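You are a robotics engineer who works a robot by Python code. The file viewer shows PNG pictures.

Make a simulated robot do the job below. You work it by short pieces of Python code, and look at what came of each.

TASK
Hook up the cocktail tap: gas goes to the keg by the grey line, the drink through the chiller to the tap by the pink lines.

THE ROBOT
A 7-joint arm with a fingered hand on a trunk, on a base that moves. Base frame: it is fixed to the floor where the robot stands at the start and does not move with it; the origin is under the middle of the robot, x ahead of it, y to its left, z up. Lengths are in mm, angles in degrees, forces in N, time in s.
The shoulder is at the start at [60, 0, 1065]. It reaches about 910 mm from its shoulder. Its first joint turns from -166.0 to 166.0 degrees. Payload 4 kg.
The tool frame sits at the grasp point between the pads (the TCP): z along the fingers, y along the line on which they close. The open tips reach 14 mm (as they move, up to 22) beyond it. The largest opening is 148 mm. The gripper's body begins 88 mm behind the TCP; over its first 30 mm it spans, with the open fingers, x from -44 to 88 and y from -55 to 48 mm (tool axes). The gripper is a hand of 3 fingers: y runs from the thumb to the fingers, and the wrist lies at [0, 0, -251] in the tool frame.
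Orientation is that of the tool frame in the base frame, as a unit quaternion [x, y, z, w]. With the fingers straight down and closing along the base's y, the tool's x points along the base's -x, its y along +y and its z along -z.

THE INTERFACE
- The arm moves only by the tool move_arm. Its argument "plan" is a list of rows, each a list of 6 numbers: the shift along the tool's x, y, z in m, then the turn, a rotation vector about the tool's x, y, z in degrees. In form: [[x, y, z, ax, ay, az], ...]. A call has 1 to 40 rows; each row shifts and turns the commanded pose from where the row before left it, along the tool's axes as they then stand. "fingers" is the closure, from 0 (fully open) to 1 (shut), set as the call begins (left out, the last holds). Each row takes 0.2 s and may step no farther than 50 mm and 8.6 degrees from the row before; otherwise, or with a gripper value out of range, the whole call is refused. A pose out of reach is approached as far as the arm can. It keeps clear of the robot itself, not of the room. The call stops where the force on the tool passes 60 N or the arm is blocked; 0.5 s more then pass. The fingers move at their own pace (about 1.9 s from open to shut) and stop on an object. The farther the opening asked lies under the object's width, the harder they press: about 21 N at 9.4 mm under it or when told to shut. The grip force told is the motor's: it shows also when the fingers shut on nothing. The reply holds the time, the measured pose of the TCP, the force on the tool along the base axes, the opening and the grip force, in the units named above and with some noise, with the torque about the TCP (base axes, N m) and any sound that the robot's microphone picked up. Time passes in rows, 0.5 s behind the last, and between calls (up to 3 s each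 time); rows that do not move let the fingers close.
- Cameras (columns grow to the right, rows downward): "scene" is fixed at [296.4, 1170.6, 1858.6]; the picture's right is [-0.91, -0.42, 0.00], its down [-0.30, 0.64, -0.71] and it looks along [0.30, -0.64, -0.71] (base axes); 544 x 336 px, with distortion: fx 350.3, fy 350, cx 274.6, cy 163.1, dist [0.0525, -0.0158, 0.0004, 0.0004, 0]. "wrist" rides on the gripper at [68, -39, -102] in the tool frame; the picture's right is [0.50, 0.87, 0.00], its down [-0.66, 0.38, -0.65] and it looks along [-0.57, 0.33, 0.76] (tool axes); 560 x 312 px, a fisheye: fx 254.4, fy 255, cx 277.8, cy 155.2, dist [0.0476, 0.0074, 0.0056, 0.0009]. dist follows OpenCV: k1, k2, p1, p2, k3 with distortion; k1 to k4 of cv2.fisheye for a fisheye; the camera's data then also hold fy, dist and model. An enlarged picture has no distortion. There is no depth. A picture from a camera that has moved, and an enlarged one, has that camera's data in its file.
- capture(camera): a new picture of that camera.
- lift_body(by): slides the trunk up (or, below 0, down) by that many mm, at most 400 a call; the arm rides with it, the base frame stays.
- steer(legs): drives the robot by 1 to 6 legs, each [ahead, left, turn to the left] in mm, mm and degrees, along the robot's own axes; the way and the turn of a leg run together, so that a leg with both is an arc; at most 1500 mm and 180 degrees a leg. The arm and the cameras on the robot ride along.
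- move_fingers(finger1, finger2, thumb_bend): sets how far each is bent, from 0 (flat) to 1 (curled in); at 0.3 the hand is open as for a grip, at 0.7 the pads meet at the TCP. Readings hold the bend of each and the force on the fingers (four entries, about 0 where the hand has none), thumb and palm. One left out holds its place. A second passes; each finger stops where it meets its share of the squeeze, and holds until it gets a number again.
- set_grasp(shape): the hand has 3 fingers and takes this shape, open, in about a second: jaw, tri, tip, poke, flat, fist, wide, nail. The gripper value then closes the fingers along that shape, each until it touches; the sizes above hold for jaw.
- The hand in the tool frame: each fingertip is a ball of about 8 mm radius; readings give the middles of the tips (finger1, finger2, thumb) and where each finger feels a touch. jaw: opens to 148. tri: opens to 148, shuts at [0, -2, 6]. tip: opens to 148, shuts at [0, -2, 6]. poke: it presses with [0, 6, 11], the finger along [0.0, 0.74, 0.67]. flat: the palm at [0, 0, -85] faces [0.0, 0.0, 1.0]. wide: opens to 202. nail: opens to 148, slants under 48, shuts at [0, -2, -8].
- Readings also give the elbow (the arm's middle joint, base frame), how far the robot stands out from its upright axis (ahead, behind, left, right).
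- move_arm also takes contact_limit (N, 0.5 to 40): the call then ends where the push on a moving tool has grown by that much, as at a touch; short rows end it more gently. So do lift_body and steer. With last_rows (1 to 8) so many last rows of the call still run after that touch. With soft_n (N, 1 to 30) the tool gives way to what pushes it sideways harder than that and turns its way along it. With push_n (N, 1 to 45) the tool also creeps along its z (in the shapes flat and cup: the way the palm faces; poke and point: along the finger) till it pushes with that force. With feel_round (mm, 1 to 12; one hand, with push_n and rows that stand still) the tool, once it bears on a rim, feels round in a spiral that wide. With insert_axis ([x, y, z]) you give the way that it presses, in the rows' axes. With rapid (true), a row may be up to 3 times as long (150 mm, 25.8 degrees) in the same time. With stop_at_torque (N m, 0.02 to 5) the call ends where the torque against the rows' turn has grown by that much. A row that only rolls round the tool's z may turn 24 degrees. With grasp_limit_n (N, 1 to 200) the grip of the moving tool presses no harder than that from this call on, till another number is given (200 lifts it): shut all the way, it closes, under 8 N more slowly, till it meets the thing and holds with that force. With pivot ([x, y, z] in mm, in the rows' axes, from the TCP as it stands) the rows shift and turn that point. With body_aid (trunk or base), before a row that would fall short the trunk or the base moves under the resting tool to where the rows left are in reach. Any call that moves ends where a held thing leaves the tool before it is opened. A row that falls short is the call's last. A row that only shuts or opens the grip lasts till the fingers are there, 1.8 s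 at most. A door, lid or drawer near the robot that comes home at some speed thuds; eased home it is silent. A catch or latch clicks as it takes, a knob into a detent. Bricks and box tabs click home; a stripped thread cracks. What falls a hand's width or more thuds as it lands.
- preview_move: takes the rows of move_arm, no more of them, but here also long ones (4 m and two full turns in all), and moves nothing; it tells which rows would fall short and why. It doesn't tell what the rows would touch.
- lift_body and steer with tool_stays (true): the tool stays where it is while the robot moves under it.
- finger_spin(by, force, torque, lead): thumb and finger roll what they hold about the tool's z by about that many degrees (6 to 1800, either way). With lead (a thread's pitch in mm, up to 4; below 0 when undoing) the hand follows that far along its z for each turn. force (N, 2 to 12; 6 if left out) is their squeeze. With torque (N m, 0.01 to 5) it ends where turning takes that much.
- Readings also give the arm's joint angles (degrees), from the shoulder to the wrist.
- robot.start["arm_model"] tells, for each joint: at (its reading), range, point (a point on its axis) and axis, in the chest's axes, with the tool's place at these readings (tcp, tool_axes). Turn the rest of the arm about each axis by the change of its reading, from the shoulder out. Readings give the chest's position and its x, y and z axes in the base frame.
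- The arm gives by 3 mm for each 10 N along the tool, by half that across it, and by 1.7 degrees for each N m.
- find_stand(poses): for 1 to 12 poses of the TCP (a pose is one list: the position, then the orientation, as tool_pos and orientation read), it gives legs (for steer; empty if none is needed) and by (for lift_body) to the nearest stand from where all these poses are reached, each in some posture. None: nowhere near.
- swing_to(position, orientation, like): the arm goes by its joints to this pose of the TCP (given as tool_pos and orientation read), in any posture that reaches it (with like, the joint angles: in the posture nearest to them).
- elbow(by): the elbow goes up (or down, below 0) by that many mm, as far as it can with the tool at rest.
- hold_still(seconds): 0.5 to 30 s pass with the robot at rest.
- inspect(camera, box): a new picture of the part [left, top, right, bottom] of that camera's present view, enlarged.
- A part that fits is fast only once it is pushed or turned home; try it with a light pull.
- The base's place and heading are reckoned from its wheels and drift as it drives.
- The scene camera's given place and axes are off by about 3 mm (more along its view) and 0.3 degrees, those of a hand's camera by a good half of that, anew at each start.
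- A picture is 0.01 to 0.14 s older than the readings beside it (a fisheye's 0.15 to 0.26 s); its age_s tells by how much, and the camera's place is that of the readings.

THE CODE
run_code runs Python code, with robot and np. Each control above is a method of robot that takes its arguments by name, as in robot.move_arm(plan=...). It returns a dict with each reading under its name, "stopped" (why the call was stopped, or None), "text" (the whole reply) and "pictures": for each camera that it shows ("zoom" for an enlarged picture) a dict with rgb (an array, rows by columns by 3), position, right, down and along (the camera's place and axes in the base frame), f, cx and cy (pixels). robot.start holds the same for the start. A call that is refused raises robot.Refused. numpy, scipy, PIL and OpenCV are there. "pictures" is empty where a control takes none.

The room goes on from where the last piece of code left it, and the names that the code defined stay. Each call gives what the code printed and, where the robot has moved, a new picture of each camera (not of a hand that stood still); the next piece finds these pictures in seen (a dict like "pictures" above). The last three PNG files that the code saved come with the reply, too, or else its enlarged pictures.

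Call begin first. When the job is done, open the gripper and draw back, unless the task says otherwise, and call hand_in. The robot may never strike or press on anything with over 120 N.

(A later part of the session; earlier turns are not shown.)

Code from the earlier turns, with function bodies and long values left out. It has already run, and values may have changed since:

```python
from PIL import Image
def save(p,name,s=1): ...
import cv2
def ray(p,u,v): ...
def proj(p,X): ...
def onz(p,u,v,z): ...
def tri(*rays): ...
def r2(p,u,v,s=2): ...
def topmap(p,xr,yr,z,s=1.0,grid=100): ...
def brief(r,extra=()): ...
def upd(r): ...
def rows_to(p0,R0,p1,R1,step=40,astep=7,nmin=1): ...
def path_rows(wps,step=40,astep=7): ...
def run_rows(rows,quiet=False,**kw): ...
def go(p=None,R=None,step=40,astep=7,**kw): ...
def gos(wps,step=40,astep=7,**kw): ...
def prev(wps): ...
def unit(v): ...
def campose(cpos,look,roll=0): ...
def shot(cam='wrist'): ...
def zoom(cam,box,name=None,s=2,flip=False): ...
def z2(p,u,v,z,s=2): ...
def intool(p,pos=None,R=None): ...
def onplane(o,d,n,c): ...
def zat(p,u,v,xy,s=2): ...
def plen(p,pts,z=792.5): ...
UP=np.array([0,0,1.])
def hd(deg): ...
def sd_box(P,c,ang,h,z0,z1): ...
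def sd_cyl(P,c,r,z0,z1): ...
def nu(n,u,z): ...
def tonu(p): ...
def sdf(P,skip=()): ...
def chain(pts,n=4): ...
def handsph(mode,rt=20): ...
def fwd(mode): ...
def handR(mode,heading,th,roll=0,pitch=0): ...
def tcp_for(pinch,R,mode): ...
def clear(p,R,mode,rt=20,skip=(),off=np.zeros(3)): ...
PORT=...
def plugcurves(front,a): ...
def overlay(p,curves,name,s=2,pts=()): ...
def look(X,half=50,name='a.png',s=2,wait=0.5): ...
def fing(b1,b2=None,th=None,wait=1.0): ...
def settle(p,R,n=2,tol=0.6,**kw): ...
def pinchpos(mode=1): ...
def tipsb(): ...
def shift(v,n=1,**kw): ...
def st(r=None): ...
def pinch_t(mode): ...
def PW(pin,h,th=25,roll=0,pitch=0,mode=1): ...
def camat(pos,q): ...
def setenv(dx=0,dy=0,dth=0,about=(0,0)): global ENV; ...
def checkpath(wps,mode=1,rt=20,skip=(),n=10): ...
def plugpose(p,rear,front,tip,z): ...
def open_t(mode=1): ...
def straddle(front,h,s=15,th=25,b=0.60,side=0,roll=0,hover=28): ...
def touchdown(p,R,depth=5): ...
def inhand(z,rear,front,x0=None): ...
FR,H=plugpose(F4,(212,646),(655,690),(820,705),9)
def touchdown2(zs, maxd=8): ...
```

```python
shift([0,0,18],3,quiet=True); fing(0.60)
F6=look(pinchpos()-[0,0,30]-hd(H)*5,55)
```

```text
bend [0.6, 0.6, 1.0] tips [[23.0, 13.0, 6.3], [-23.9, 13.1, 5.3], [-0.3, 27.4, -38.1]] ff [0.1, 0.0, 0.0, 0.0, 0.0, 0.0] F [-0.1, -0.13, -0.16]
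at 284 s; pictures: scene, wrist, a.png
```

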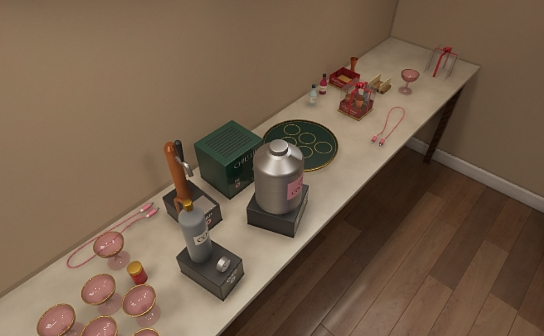

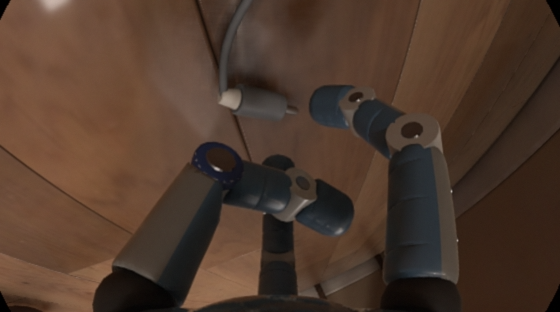

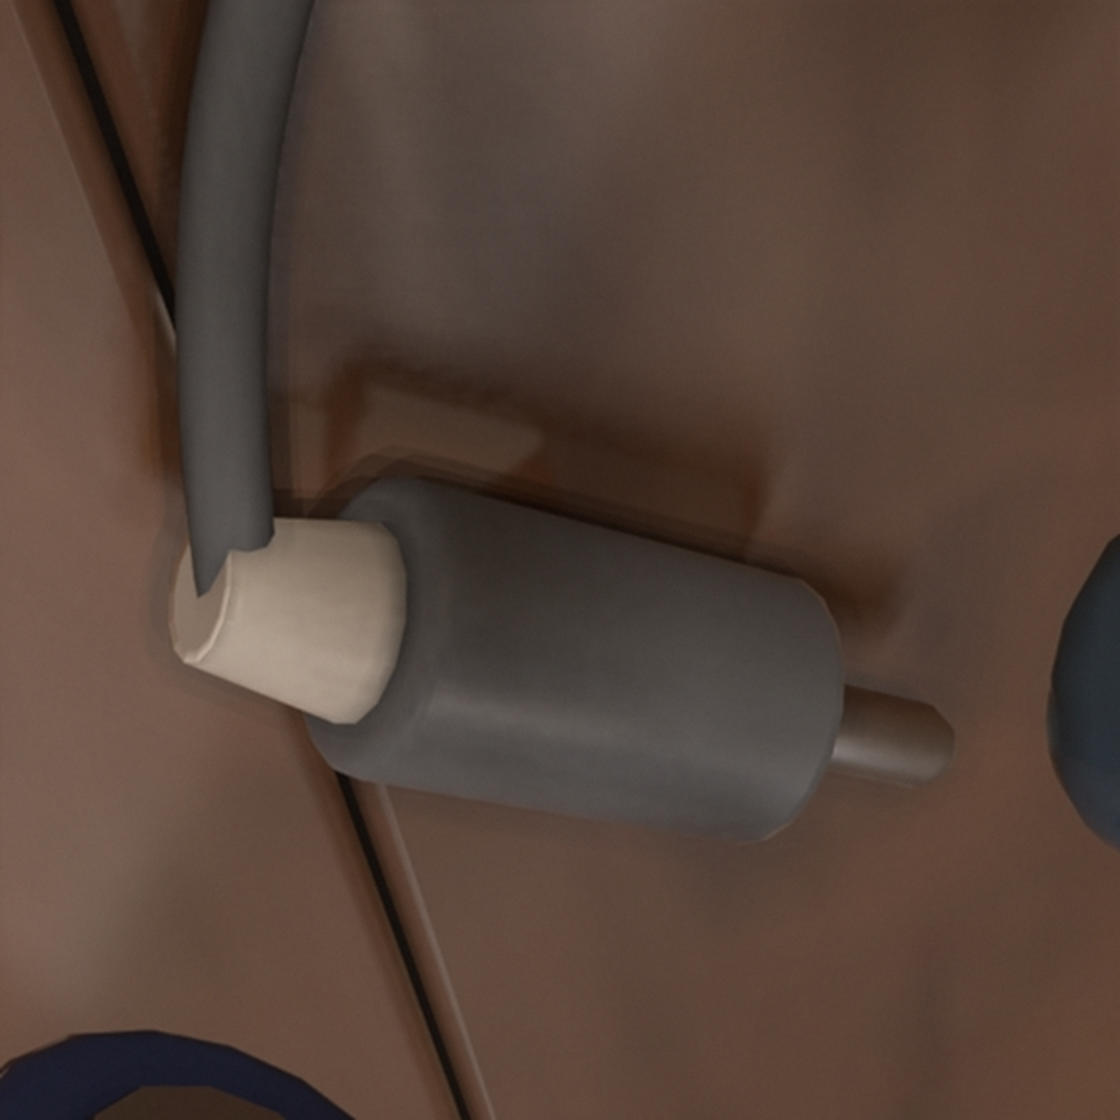

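```python
FRf,Hf=plugpose(F6,(372,626),(780,708),(942,742),9)
r=go(*PW(nu(190,860,380),-20),step=30,astep=6)
r=upd(robot.lift_body(by=400)); r=upd(robot.lift_body(by=90)); brief(r,['trunk travel left (down, up)','elbow'])
fing(0.45,wait=0.5)
pp,h=PORT['gas']
wp=[PW(pp-hd(h)*95+[0,0,45],h)];checkpath(wp,rt=55);rr=prev(wp)
if 'every row' in rr['text']: r=gos(wp,step=20,astep=5)
Q1=look(pp,60)
```

```text
plug [array([490.05, 758.02,   9.  ]), array([508.11, 732.81,   9.  ]), array([516.61, 720.74,   9.  ])] heading -54.5 len 31.0 14.8
t 287.3 pos [435.4, 764.1, 388.2] q [0.798, 0.562, 0.124, 0.179] F [0.3, -0.1, -1.1] T [-0.05, 0.0, -0.05] open 37.5 gf 0.1 stop None joint angles:[-20.7, 28.0, -12.9, 124.8, 7.1, 3.3, 5.9]
t 294.4 pos [435.0, 764.3, 877.3] q [0.799, 0.561, 0.123, 0.18] F [0.2, -0.3, 0.1] T [-0.04, -0.02, -0.02] open 37.1 gf 0.1 stop None trunk travel left (down, up):[-526.0, 64.0] elbow:[155.5, 855.8, 1368.0]
bend [0.45, 0.45, 1.0] tips [[47.2, 27.3, 5.5], [-46.8, 27.3, 5.9], [-0.3, 27.4, -38.1]] ff [0.0, 0.0, 0.0, 0.0, 0.1, 0.0] F [0.41, 0.19, 0.04]
clearance [(67.0, 'gasbase', 'f2')]
every row is in reach
fingertips at the last pose, as now bent (base frame): [[566.0, 816.0, 884.0], [553.0, 722.0, 884.0], [542.0, 771.0, 924.0]]
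t 297.5 pos [534.1, 773.2, 877.3] q [0.738, 0.64, 0.141, 0.161] F [0.3, 0.2, 0.4] T [-0.02, -0.01, 0.01] open 49.6 gf 0.1 stop None joint angles:[-9.9, 37.5, -0.5, 103.5, 1.7, 14.4, -1.3]
at 298 s; pictures: scene, wrist, a.png
```

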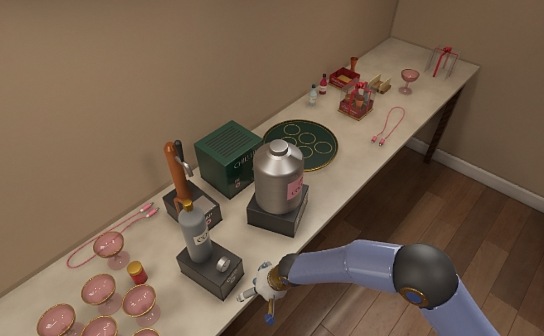

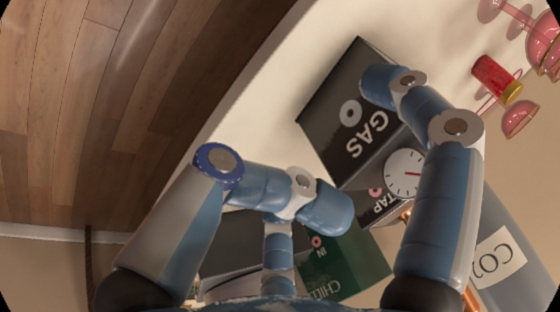

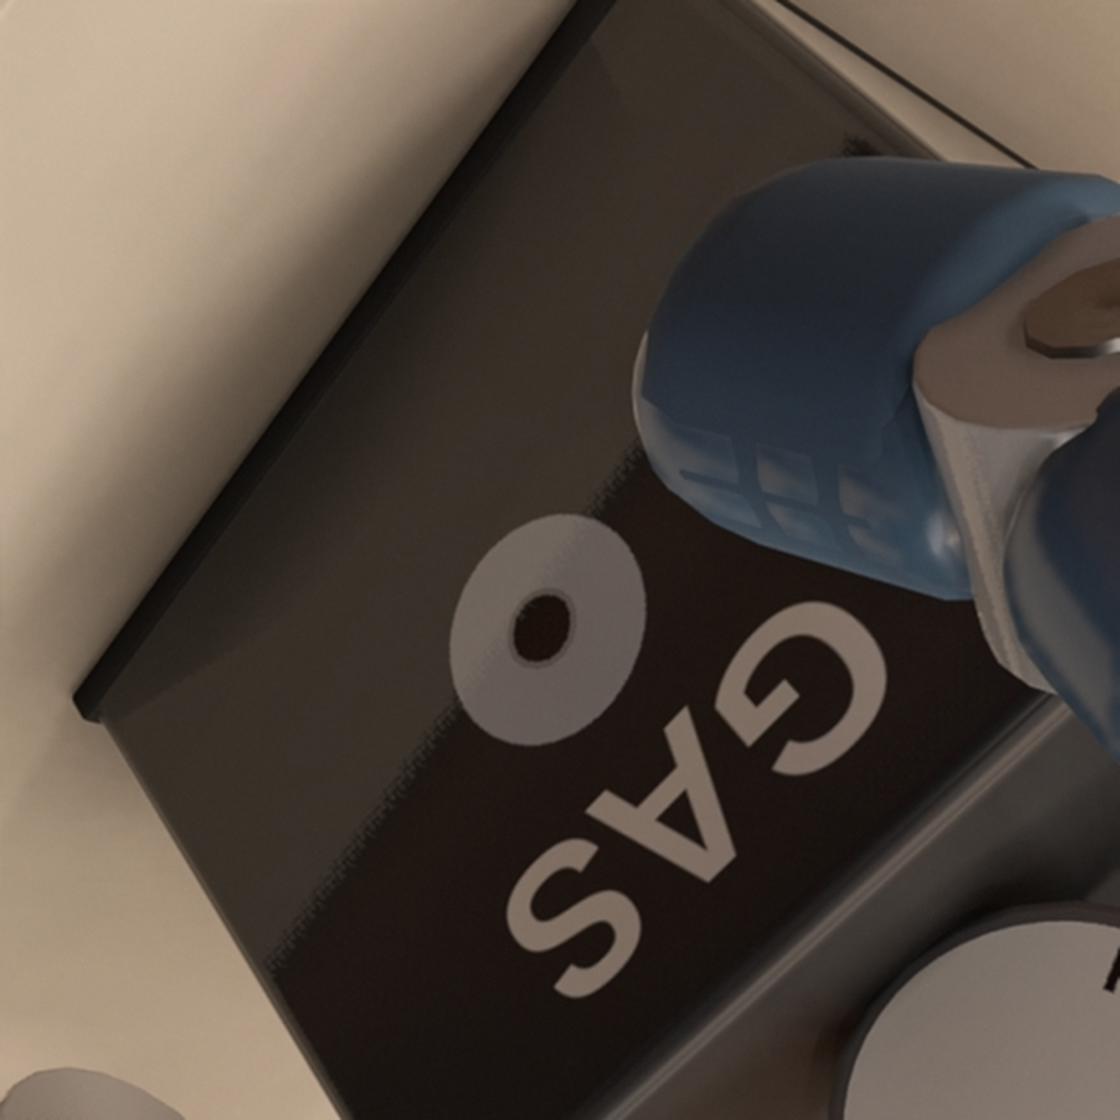

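```python
L=np.cross(UP,hd(h))
wp=[PW(pp-hd(h)*70-L*75+[0,0,25],h+55)];checkpath(wp,rt=55);rr=prev(wp)
if 'every row' in rr['text']: r=gos(wp,step=20,astep=5)
Q2=look(pp,50,'a.png')
wp=[PW(pp-hd(h)*50+[0,0,5],h)];checkpath(wp,rt=55);rr=prev(wp)
if 'every row' in rr['text']: r=gos(wp,step=20,astep=5)
Q3=look(pp,50,'b.png')
```

```text
clearance [(28.7, 'gasbase', 'f2')]
every row is in reach
fingertips at the last pose, as now bent (base frame): [[532.0, 741.0, 864.0], [601.0, 677.0, 864.0], [555.0, 696.0, 905.0]]
t 300.8 pos [548.3, 689.0, 857.6] q [0.358, 0.908, 0.202, 0.079] F [-0.8, 0.3, 0.6] T [0.0, -0.02, -0.01] open 49.6 gf 0.1 stop None joint angles:[30.1, 59.2, 38.2, 76.9, -11.7, 43.6, -66.6]
clearance [(15.7, 'gasbase', 'f2')]
every row is in reach
fingertips at the last pose, as now bent (base frame): [[610.0, 811.0, 845.0], [597.0, 718.0, 844.0], [586.0, 767.0, 885.0]]
t 303.9 pos [577.3, 768.8, 838.9] q [0.736, 0.64, 0.145, 0.165] F [-0.7, 0.7, -0.1] T [-0.01, 0.02, 0.01] open 49.6 gf 0.1 stop None joint angles:[-9.9, 47.3, -0.5, 92.8, 1.4, 14.7, -1.1]
at 304 s; pictures: scene, wrist, a.png, b.png
```

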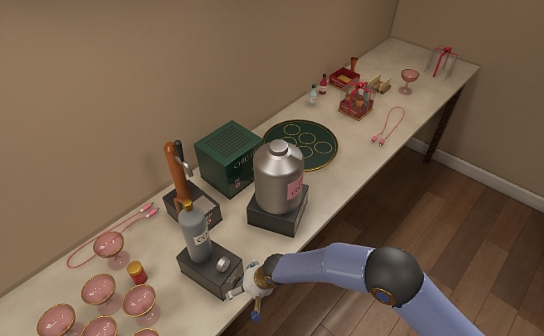

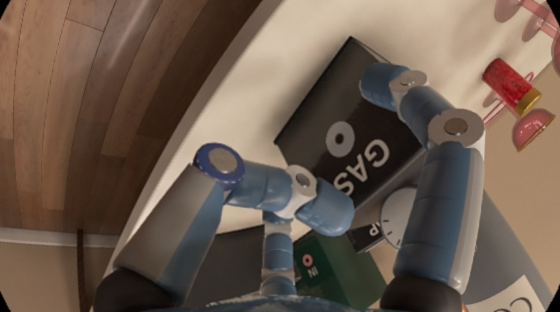

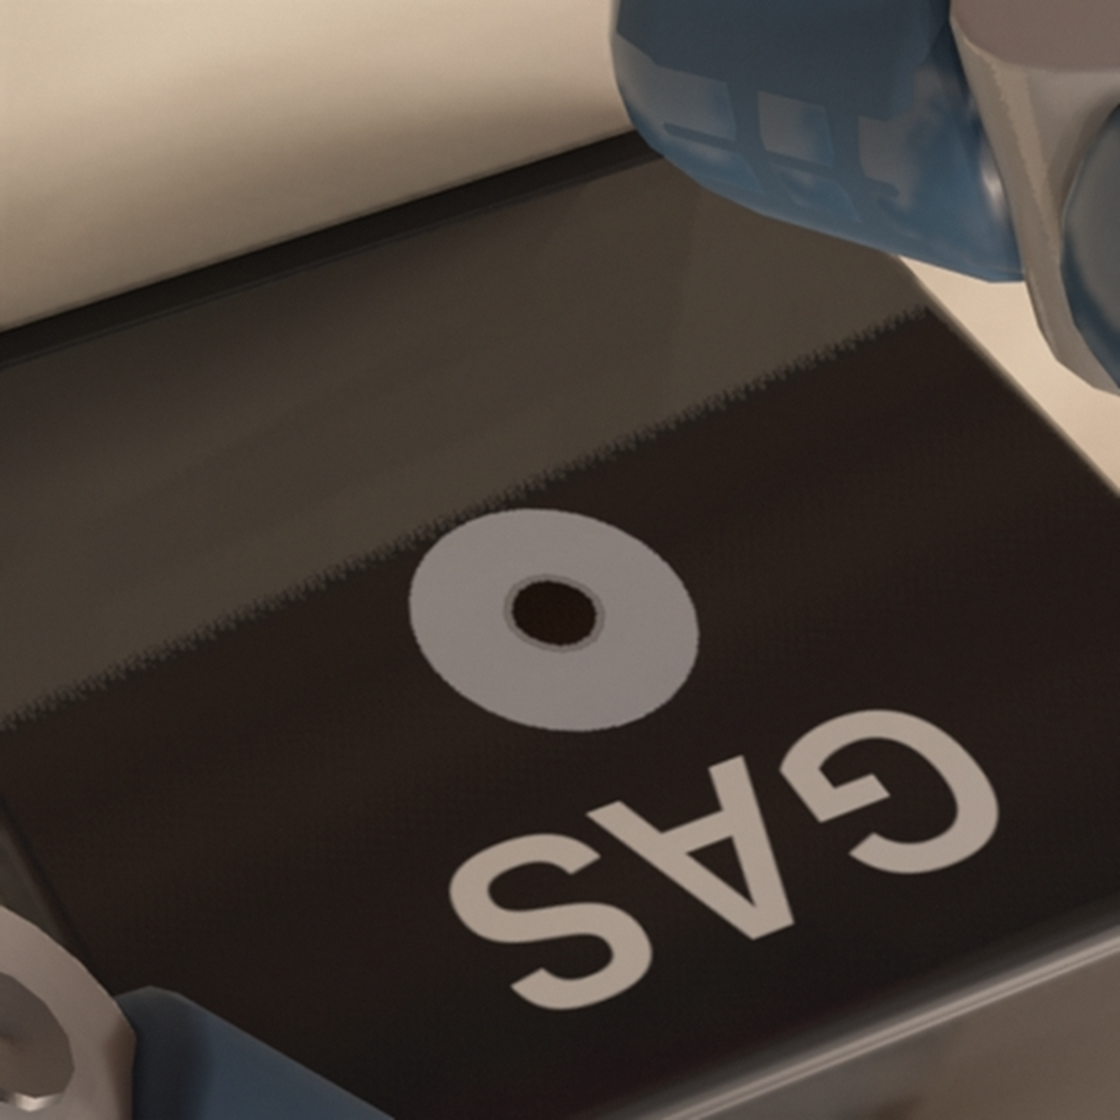

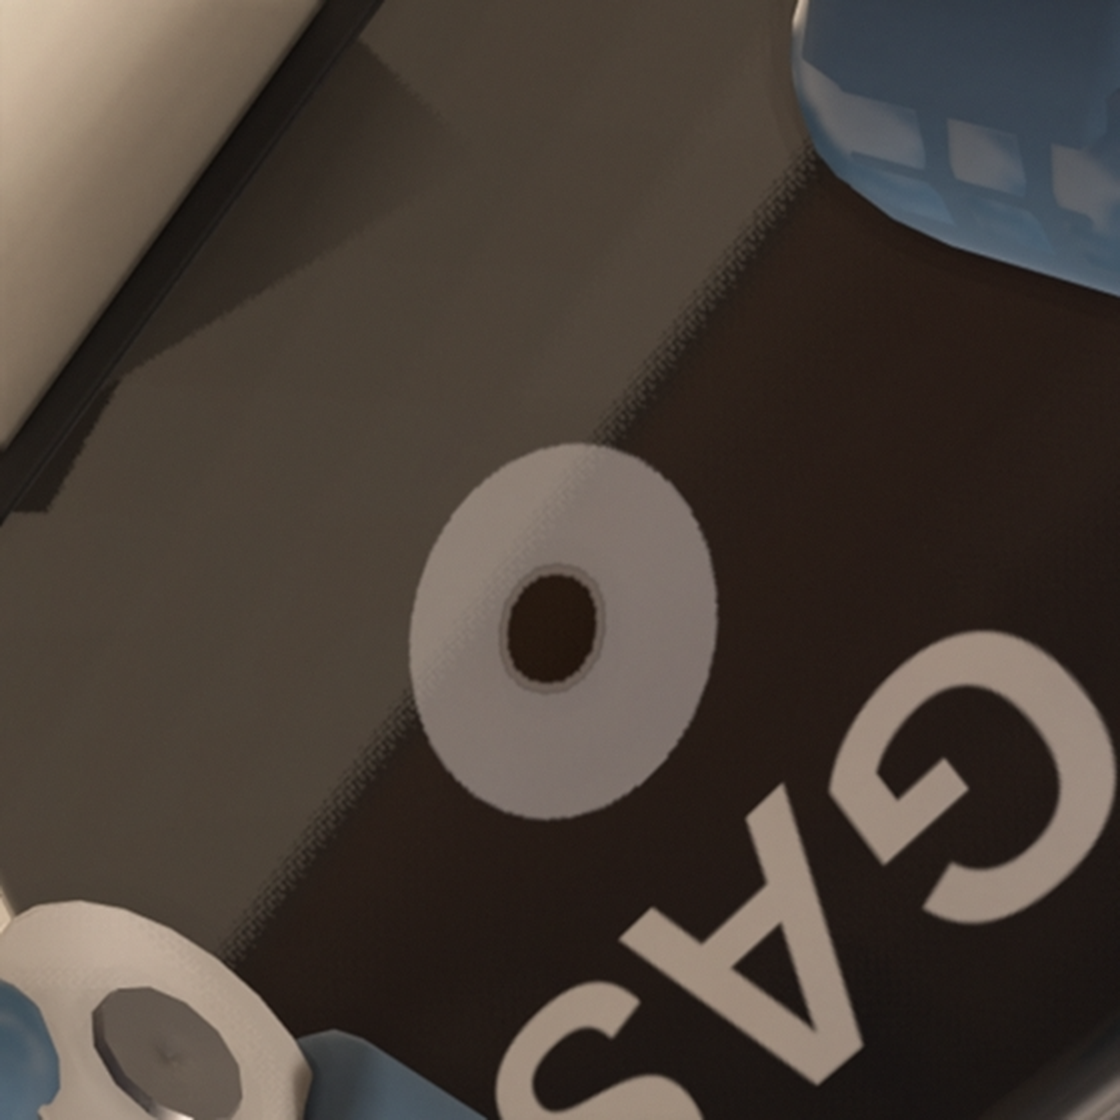

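```python
X,e=tri(r2(Q1,542,628),r2(Q2,554,613),r2(Q3,552,628));print(X,e)
A=z2(Q2,0,331,780);B=z2(Q2,632,132,780);print(np.degrees(np.arctan2(*(B-A)[[1,0]]))-90,(X-A)@hd(-8))
A=z2(Q1,73,698,780);B=z2(Q1,575,0,780);print(np.degrees(np.arctan2(*(B-A)[[1,0]]))-90,(X-A)@hd(-8))
PORT['gas']=(X,-8.0)
pp,h=PORT['kgas']; pp=pp+[5.5,1,-8.5]; L=np.cross(UP,hd(h))
wp=[PW(PORT['gas'][0]-hd(-8)*85+[0,0,15],-8),PW(pp-hd(h)*85+[0,0,15],h),PW(pp-hd(h)*55+[0,0,5],h)];checkpath(wp,rt=55);rr=prev(wp)
if 'every row' in rr['text']: r=gos(wp,step=20,astep=5)
Q4=look(pp,50,'a.png')
wp=[PW(pp-hd(h)*75-L*75+[0,0,25],h+55)];checkpath(wp,rt=55);rr=prev(wp)
if 'every row' in rr['text']: r=gos(wp,step=20,astep=5)
Q5=look(pp,50,'b.png')
```

```text
[634.38 760.38 831.05] [0.92 0.14 0.8 ]
-8.419239129490137 -1.2072889928743669
-7.5608214940661895 -3.4886905678571996
clearance [(24.6, 'gasbase', 'f2'), (21.7, 'kegbase', 'f2'), (26.4, 'kegbase', 'f2')]
every row is in reach
fingertips at the last pose, as now bent (base frame): [[496.0, 516.0, 844.0], [505.0, 422.0, 843.0], [483.0, 467.0, 884.0]]
t 309.0 pos [473.0, 467.3, 836.7] q [0.656, 0.724, 0.16, 0.143] F [0.3, -0.3, -0.2] T [-0.03, 0.0, 0.0] open 49.6 gf 0.1 stop None joint angles:[44.4, 58.7, 29.0, 76.6, -8.0, 33.4, -48.5]
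clearance [(10.6, 'kegbase', 'f2')]
would fall short: row 3 (row 3: the arm is stretched; short by 28.0 mm and 18.0 degrees; no clear posture reaches the last pose from here; it does with the base 71.0 mm ahead and -71.0 to the left; it does with the tool turned by [-14.0, -24.0, -13.0] degrees about the base axes; with body_aid the robot looks for a place from which the rows are in reach)
fingertips at the last pose, as now bent (base frame): [[438.0, 431.0, 865.0], [520.0, 384.0, 865.0], [470.0, 392.0, 905.0]]
at 310 s; pictures: scene, wrist, a.png, b.png
```

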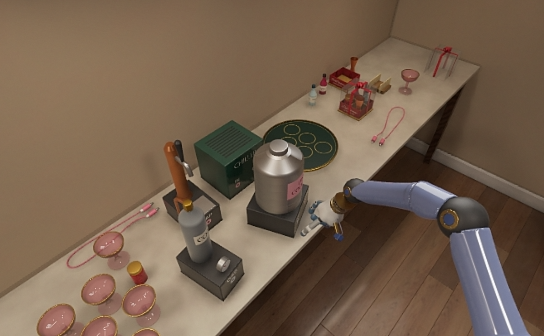

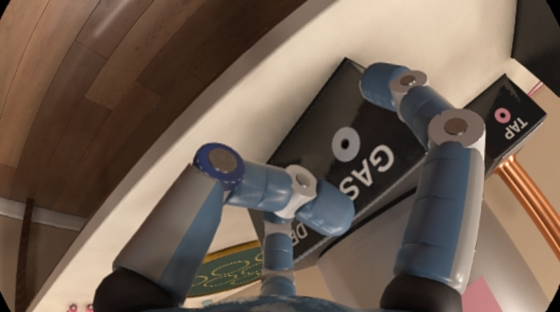

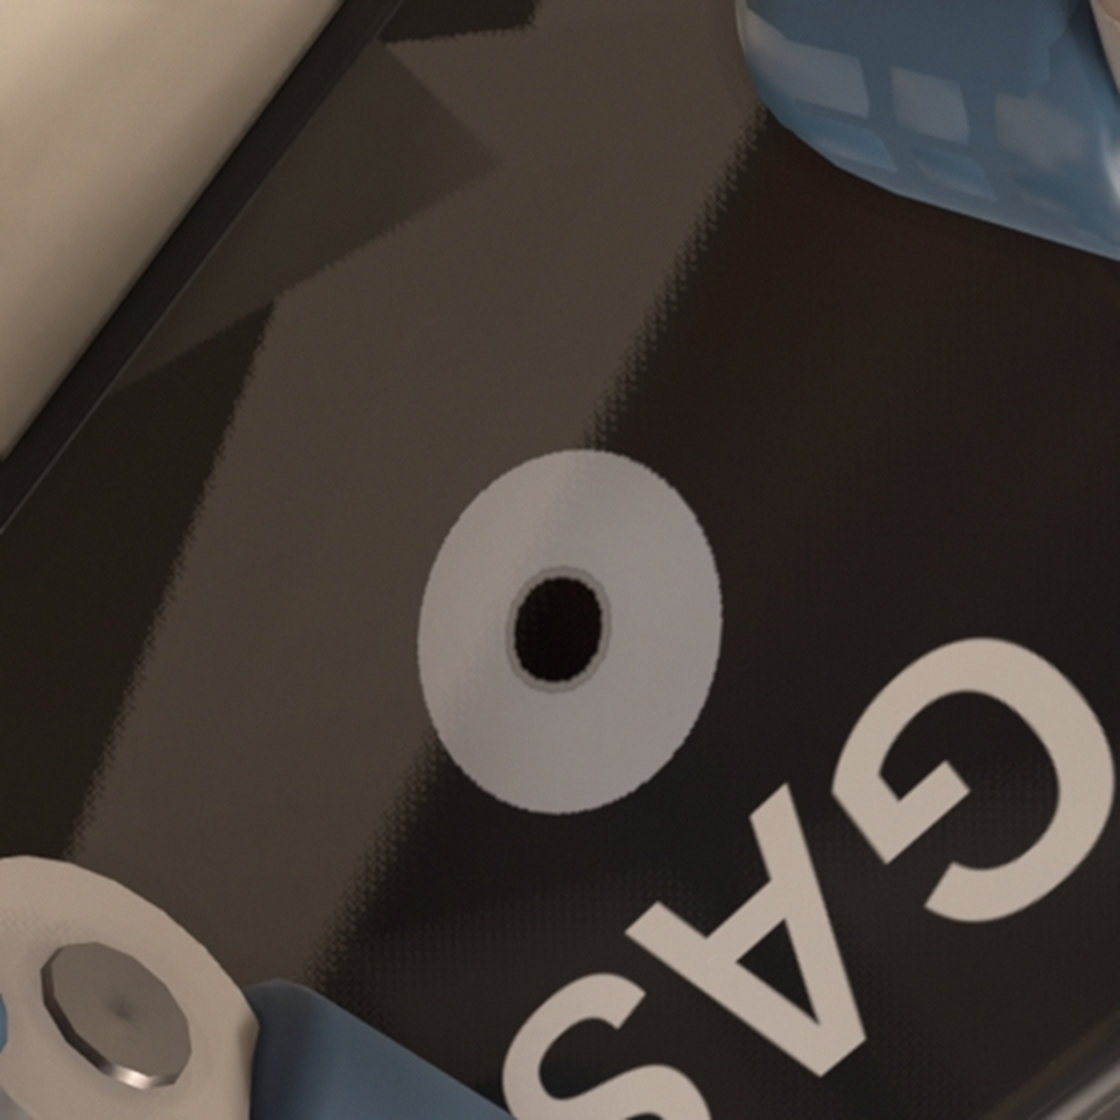

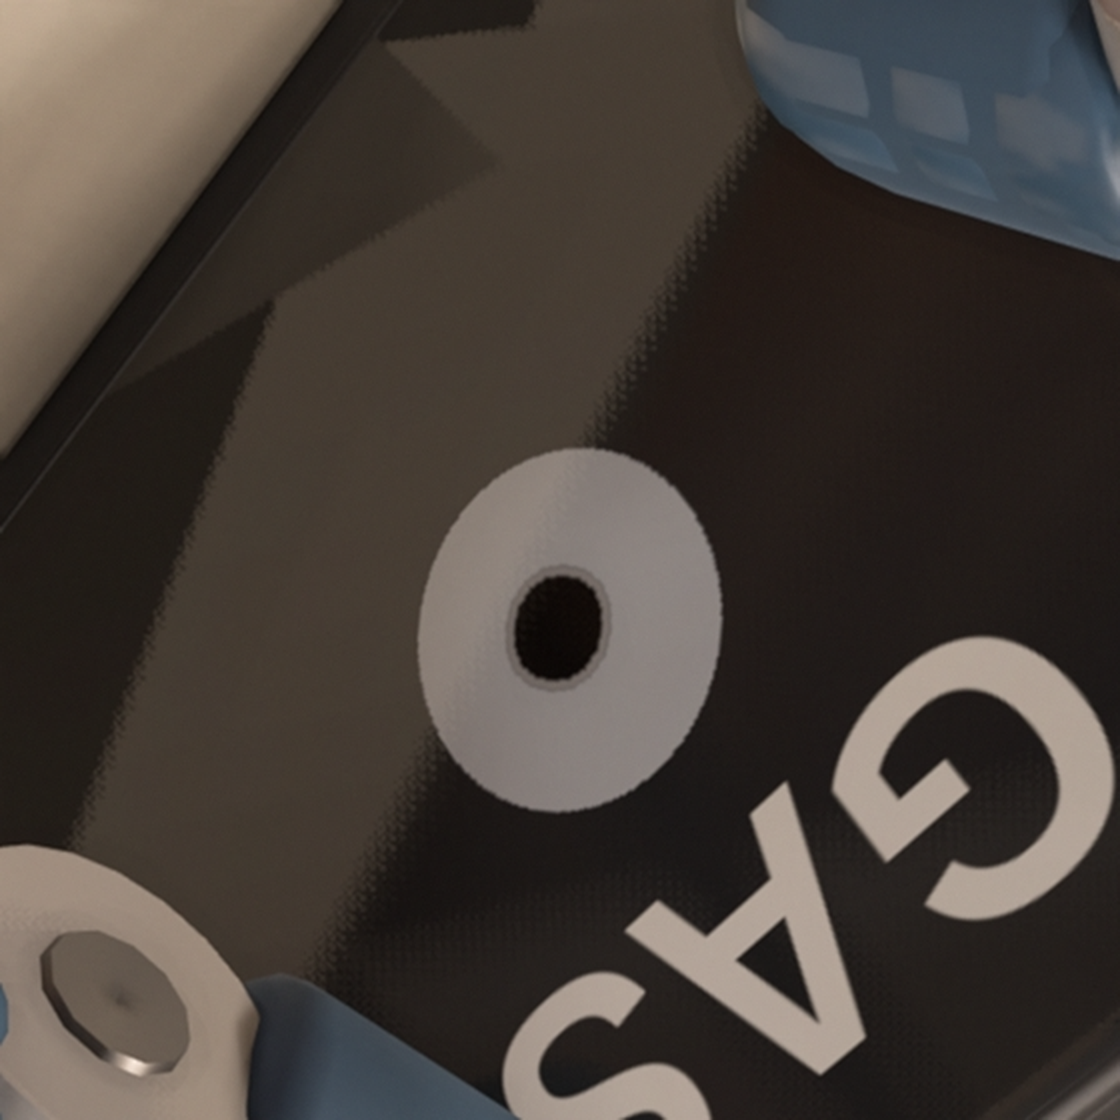

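```python
wp=[PW(pp-hd(h)*95-L*50+[0,0,20],h+30,25,10)];checkpath(wp,rt=55);rr=prev(wp)
if 'every row' in rr['text']: r=gos(wp,step=20,astep=5)
Q5=look(pp,50,'a.png')
prev([PW(pp-hd(h)*10,h)])
```

```text
clearance [(28.2, 'kegbase', 'f2')]
every row is in reach
fingertips at the last pose, as now bent (base frame): [[435.0, 465.0, 852.0], [488.0, 389.0, 868.0], [443.0, 422.0, 900.0]]
t 311.8 pos [439.9, 410.3, 854.5] q [0.431, 0.873, 0.151, 0.172] F [-0.1, 0.1, 0.1] T [0.01, -0.01, -0.03] open 49.6 gf 0.1 stop None joint angles:[54.9, 65.4, 40.1, 65.6, -15.2, 46.4, -83.9]
every row is in reach
fingertips at the last pose, as now bent (base frame): [[541.0, 521.0, 839.0], [550.0, 428.0, 839.0], [528.0, 473.0, 879.0]]
at 312 s; pictures: scene, wrist, a.png
```

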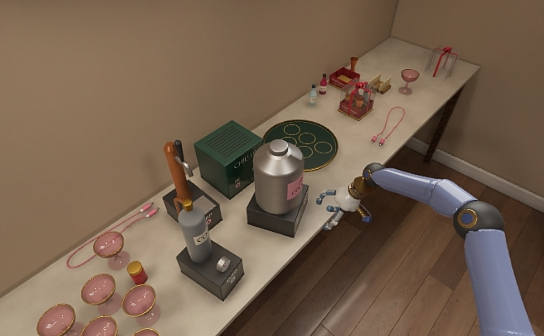

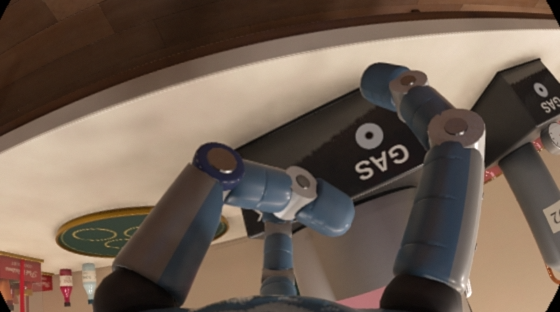

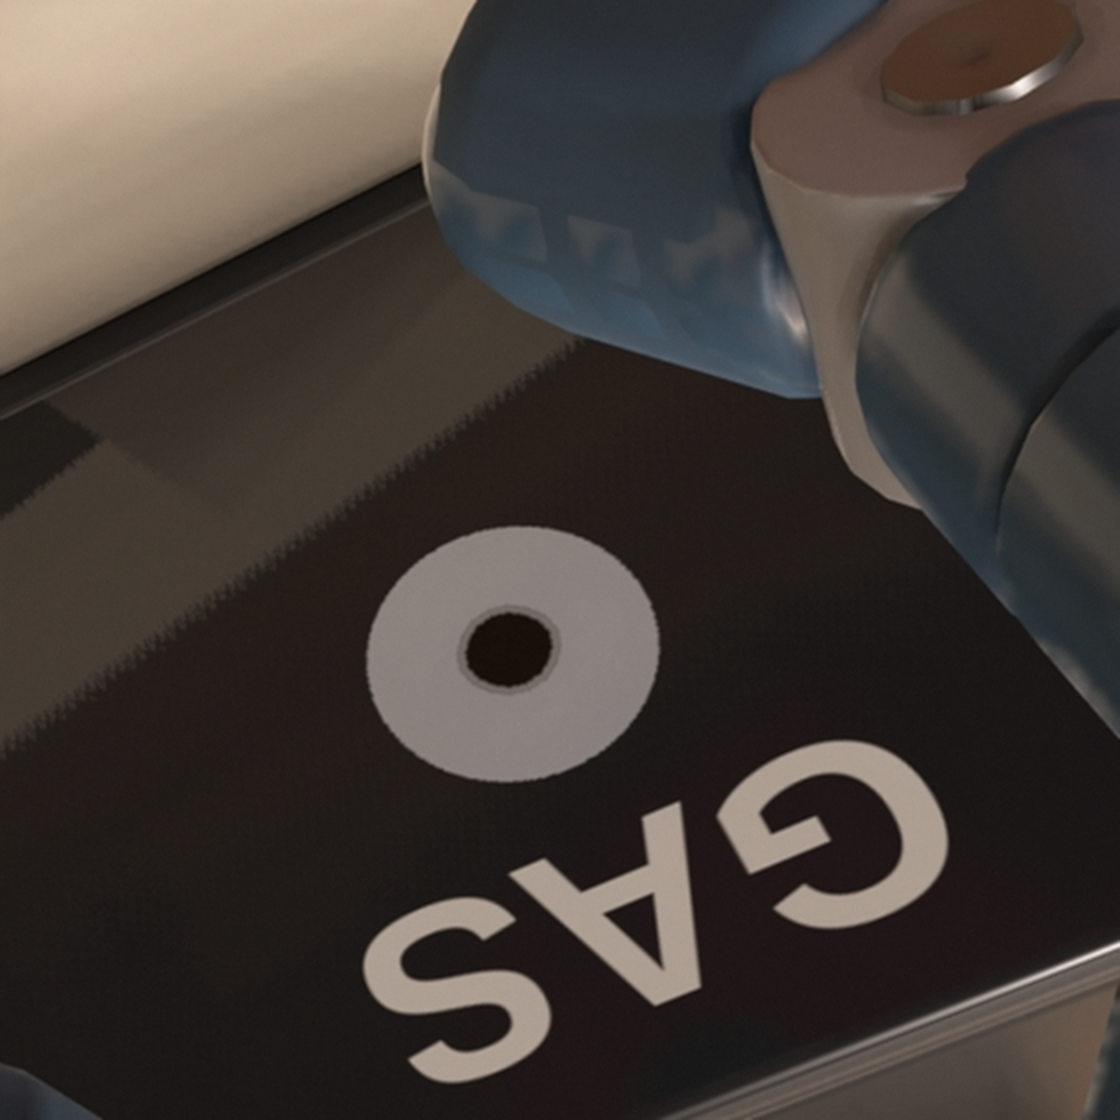

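```python
X,e=tri(r2(Q4,558,629),r2(Q5,509,650));print(X,e)
A=z2(Q5,0,377,780);B=z2(Q5,420,163,780);print(np.degrees(np.arctan2(*(B-A)[[1,0]]))-90,(X-A)@hd(5.3))
A=z2(Q4,0,462,780);B=z2(Q4,341,0,780);print(np.degrees(np.arctan2(*(B-A)[[1,0]]))-90,(X-A)@hd(5.3))
PORT['kgas']=(X,5.5)
r=gos([PW(nu(200,600,877),5),PW(nu(190,860,877),-20)],step=30,astep=6)
r=upd(robot.lift_body(by=-400)); r=upd(robot.lift_body(by=-90)); brief(r,['trunk travel left (down, up)','elbow'])
r=go(*PW(FRf+[0,0,110],Hf),step=30)
p,R=straddle(FRf,Hf,s=14,hover=32)
F7=look(FRf-hd(Hf)*12,55)
```

```text
[540.02 471.83 829.69] [0.93 0.93]
5.55423109046734 -0.7064460421134886
5.509639265227207 2.2446082610544034
t 315.7 pos [435.2, 763.4, 883.9] q [0.799, 0.561, 0.126, 0.176] F [-0.6, 0.1, 1.3] T [0.03, 0.03, 0.0] open 49.6 gf 0.0 stop None joint angles:[-21.3, 26.6, -13.8, 124.7, 13.3, 4.7, -0.4]
t 322.7 pos [436.2, 764.3, 395.3] q [0.798, 0.562, 0.127, 0.177] F [0.0, 0.4, -0.1] T [-0.02, -0.01, 0.02] open 49.6 gf 0.0 stop None trunk travel left (down, up):[-36.0, 554.0] elbow:[152.3, 857.2, 884.3]
t 325.2 pos [502.5, 740.2, 123.6] q [0.93, 0.296, 0.065, 0.206] F [-0.4, 0.5, -0.2] T [-0.02, 0.08, -0.04] open 49.6 gf 0.1 stop None joint angles:[-36.5, 82.1, -30.3, 85.1, 49.4, 8.3, 22.8]
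bend [0.6, 0.6, 1.0] tips [[23.0, 12.8, 5.7], [-23.1, 12.9, 6.4], [-0.3, 27.4, -38.1]] ff [0.0, 0.0, 0.0, 0.1, 0.0, 0.1] F [-0.1, 0.0, 0.11]
t 328.5 pos [492.1, 752.1, 43.1] q [0.93, 0.297, 0.065, 0.206] F [-0.7, 0.0, -0.1] T [0.0, 0.0, 0.02] open 37.4 gf 0.0 stop None joint angles:[-37.4, 94.9, -30.3, 74.6, 51.5, 7.2, 27.8]
at 330 s; pictures: scene, wrist, a.png
```

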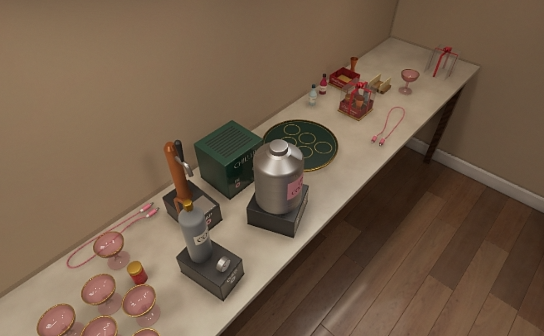

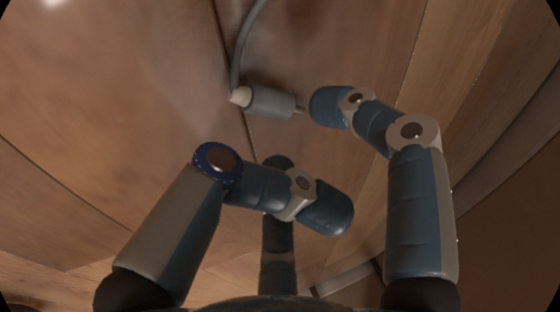

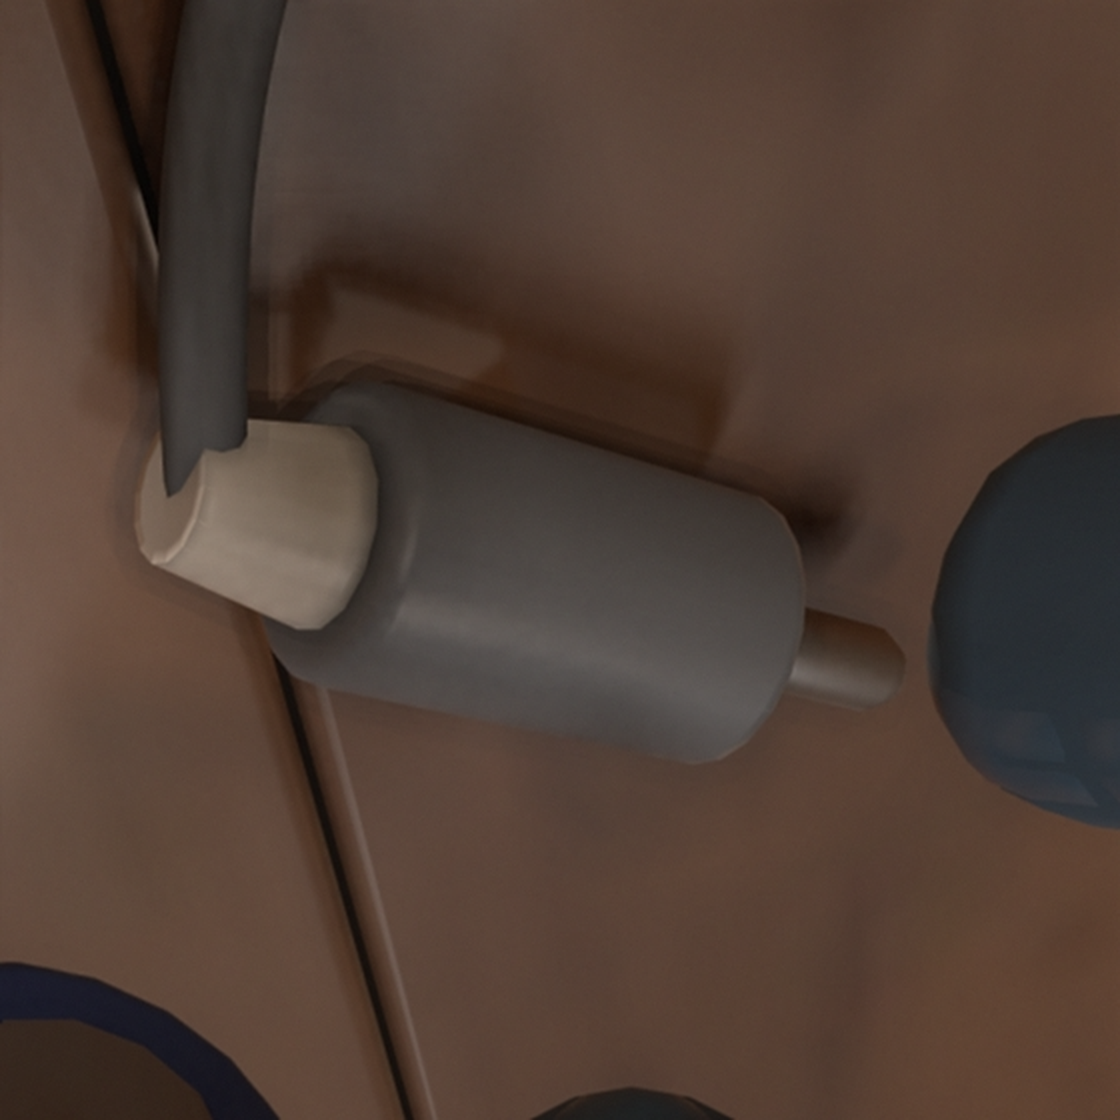

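```python
def grasp(FR,H,zs,s=14,th=25,b=0.61,rise=1.2,side=0,firm=0.78):
    R=handR(1,H,th);p=FR-hd(H)*s+np.cross(UP,hd(H))*side-R.apply(open_t())
    fing(b,wait=0.6)
    go(p+[0,0,22],R,quiet=True); settle(p+[0,0,22],R,n=1)
    go(p+[0,0,4],R,step=4,quiet=True,contact_limit=6)
    touchdown2(zs)
    shift([0,0,rise],quiet=True); upd(robot.hold_still(seconds=0.5)); print('tips',tipsb()[:2,2]-zs)
    robot.move_fingers(finger1=0.71,finger2=0.71); st()
    shift([0,0,12],3,quiet=True)
    robot.move_fingers(finger1=firm,finger2=firm); return st()
FR,H=plugpose(F7,(340,530),(738,630),(893,670),9)
grasp(FR,H,0)
F8=look(pinchpos(),55)
```

```text
plug [array([491.4 , 758.01,   9.  ]), array([509.31, 732.39,   9.  ]), array([517.64, 720.34,   9.  ])] heading -55.1 len 31.3 14.6
bend [0.61, 0.61, 1.0] tips [[22.1, 12.3, 6.4], [-21.5, 12.1, 5.7], [-0.3, 27.4, -38.1]] ff [0.0, 0.1, 0.1, 0.0, 0.0, 0.0] F [0.06, -0.12, 0.12]
down: tips [ 9.73 10.49] touch [[24.3, 8.9, 15.1], None, None] F [-0.81, 0.26, 2.34] [1.9, 0.2, 0.1, 0.1, 0.1, 0.1]
tips [12.41 11.04]
pos [494.7, 753.5, 15.0] bend [0.65, 0.62, 1.0] tips [[12.7, 7.1, 9.0], [-18.2, 10.8, 9.2], [-0.3, 27.4, -38.1]] ff [7.3, 7.6, 0.0, 0.0, 0.1, 0.0] touch [[12.7, 4.3, 16.7], [-17.8, 4.8, 17.1], None] F [-1.55, 0.21, 12.58] T [-0.14, -0.04, -0.02]
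pos [493.1, 753.6, 23.0] bend [0.67, 0.63, 1.0] tips [[11.6, 2.6, 8.3], [-16.8, 6.6, 11.2], [-0.3, 27.4, -38.1]] ff [4.9, 5.0, 0.0, 0.0, 0.0, 0.1] touch [[6.2, 4.7, 8.8], [-10.9, 5.9, 11.0], None] F [-0.38, -0.2, -0.33] T [-0.03, 0.0, 0.04]
at 345 s; pictures: scene, wrist, a.png
```

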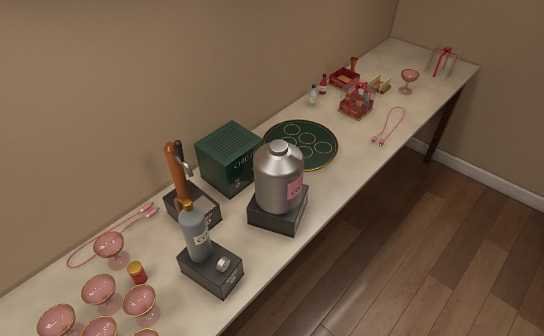

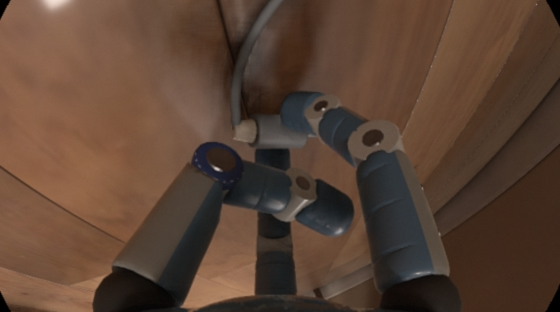

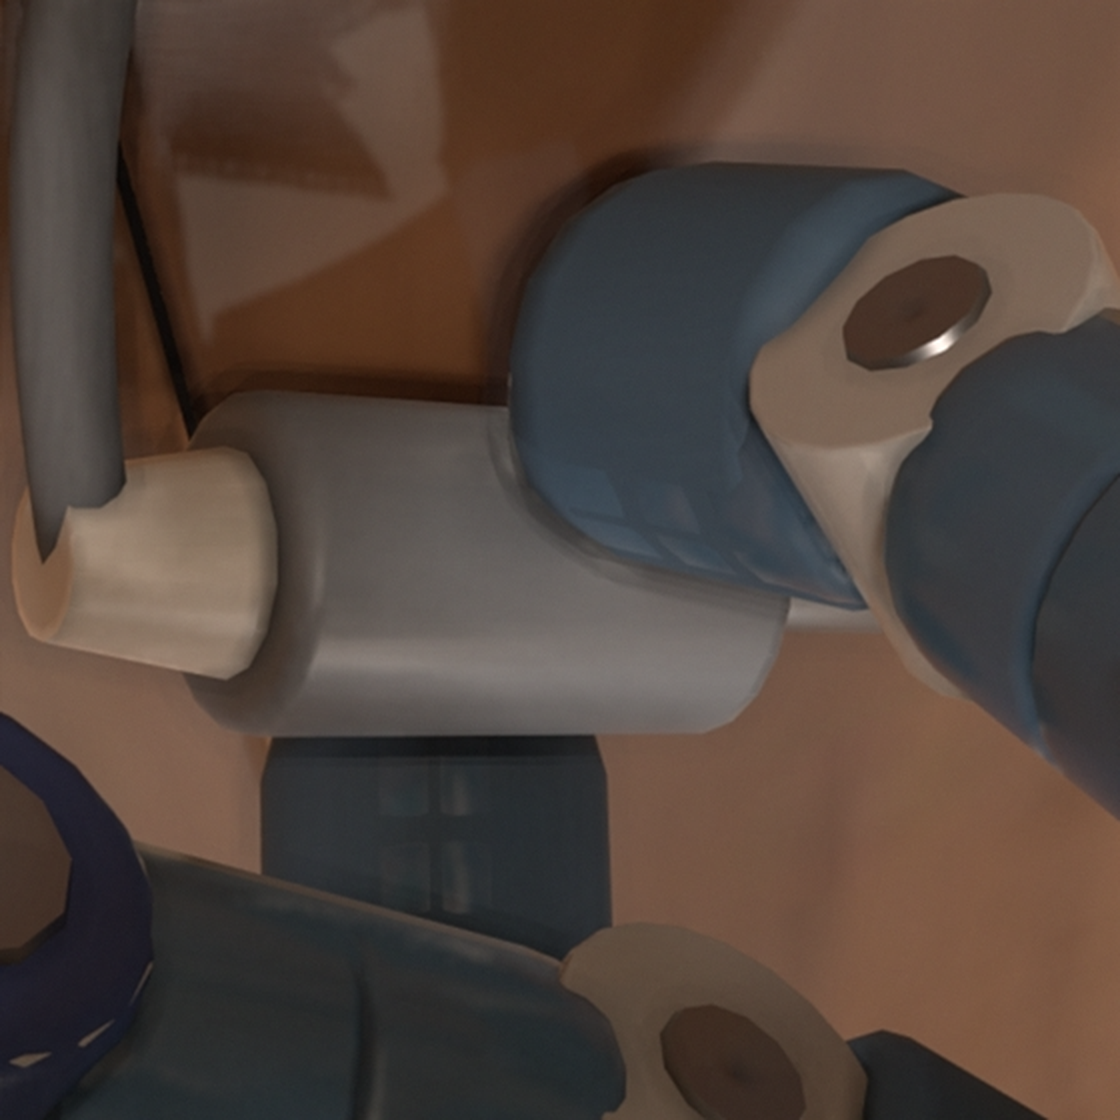

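```python
from scipy.optimize import least_squares
from scipy.ndimage import map_coordinates, gaussian_filter
def P2(p,X):  # many points, zoom picture, 2x pixel coords
    d=np.atleast_2d(X)-p['position']; z=d@p['along']
    return (np.c_[p['cx']+p['f']*(d@p['right'])/z,p['cy']+p['f']*(d@p['down'])/z]+.5)*2-.5
def snap(p,a,b,n=14,w=7):
    # subpixel edge points between two rough points (2x coords)
    im=gaussian_filter(np.asarray(p['rgb']).astype(float),(0.8,0.8,0)); a=np.array(a,float);b=np.array(b,float)
    t=unit(b-a);nn=np.array([-t[1],t[0]]);out=[];ks=np.arange(-w,w+.1,.5)
    for s in np.linspace(0,1,n):
        c=a+(b-a)*s; prof=0
        for o in(-4,0,4):
            q=((c+t*o)[None]+ks[:,None]*nn+.5)/2-.5
            prof=prof+np.stack([map_coordinates(im[...,k],[q[:,1],q[:,0]],order=3,mode='nearest') for k in range(3)],1)
        g=np.linalg.norm(np.gradient(prof,axis=0),axis=1); i=g.argmax()
        if 0<i<len(ks)-1: out.append(c+nn*ks[i])
    return np.array(out)
DIM=dict(r=9.0,L=30.0,pin=15.0,rp=3.0,cone=10.0,rc=4.5)
def fitplug(p,c0,a0,body=(),pin=(),circ=(),pts=(),prior=None,show='a.png',w=7):
    # c: centre of the body's front face, a: axis. body/pin: rough edge segments; circ: (s,r,[uv..]); pts: (s,uv)
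    a0=unit(a0);b0=unit(np.cross(a0,p['along']));e0=np.cross(a0,b0);o=np.array(p['position'])
    E=[(DIM['r'],snap(p,*s_,w=w)) for s_ in body]+[(DIM['rp'],snap(p,*s_,n=6,w=w)) for s_ in pin]
    RY=[(r_,np.array([r2(p,*uv)[1] for uv in e])) for r_,e in E if len(e)]
    def un(x): return c0+x[:3],unit(a0+b0*x[3]+e0*x[4])
    def res(x):
        c,a=un(x);out=[]
        for r_,D in RY:
            n=np.cross(D,a);n/=np.linalg.norm(n,axis=1)[:,None]; out+=list((np.abs(n@(c-o))-r_)/0.12)
        b=unit(np.cross(a,p['along']));e=np.cross(a,b);t=np.linspace(0,2*np.pi,720)
        for s,r_,uvs in circ:
            C=P2(p,c+a*s+r_*(np.outer(np.cos(t),b)+np.outer(np.sin(t),e)))
            for uv in uvs: out.append(np.linalg.norm(C-uv,axis=1).min()/4)
        for s,uv in pts: out+=list((P2(p,c+a*s)[0]-uv)/4)
        if prior: out+=list(prior(c,a))
        return np.array(out)
    s=least_squares(res,np.zeros(5),loss='soft_l1',x_scale=[1,1,1,.02,.02],diff_step=None)
    c,a=un(s.x)
    if show:
        im=cv2.resize(np.asarray(p['rgb']).astype(np.uint8),None,fx=2,fy=2,interpolation=cv2.INTER_CUBIC)
        b=unit(np.cross(a,p['along']));e=np.cross(a,b);t=np.linspace(0,2*np.pi,60)
        for s_,r_ in[(0,DIM['r']),(-DIM['L'],DIM['r']),(-DIM['L']-DIM['cone'],DIM['rc']),(DIM['pin']-1.5,DIM['rp']),(DIM['pin'],1.5)]:
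            cv2.polylines(im,[np.round(P2(p,c+a*s_+r_*(np.outer(np.cos(t),b)+np.outer(np.sin(t),e)))*16).astype(np.int32)],False,(0,255,0),1,cv2.LINE_AA,4)
        for _,e_ in E:
            for uv in e_: cv2.circle(im,tuple(int(round(v)) for v in uv),2,(255,0,0),-1)
        Image.fromarray(im).save(show)
    print('fit rms %.2f'%np.sqrt(np.mean(s.fun**2)),'front',c,'axis',a*100)
    return c,a
c,a=fitplug(F7,FR,hd(H),body=[((400,388),(745,492)),((325,690),(680,760))],pin=[((815,609),(870,622)),((795,695),(860,708))],pts=[(-40,(175,497)),(15,(893,670))],show='a.png')
print(np.degrees(np.arctan2(a[1],a[0])),np.degrees(np.arcsin(a[2])))
T8=intool(F8,F8['tp'],F8['tR'])
c,a=fitplug(T8,np.array([0,18,16.]),[0,.9,.42],body=[((280,392),(500,407)),((290,735),(700,733))],pin=[((795,630),(860,630))],pts=[(-40,(42,565))],show='b.png')
print('yaw',np.degrees(np.arcsin(a[0])),'theta',np.degrees(np.arctan2(a[2],a[1])), 'at pinch',c+a*((np.array([-2.6,4.6,9.7])-c)@a))
```

```text
fit rms 0.69 front [508.45 734.07  10.04] axis [ 58.3  -81.19   3.07]
-54.31647093572412 1.7590431628462044
fit rms 0.66 front [ 3.99 14.13 11.54] axis [22.74 91.21 34.11]
yaw 13.146600169688966 theta 20.505431970239865 at pinch [1.53 4.26 7.85]
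at 345 s; pictures: a.png, b.png
```

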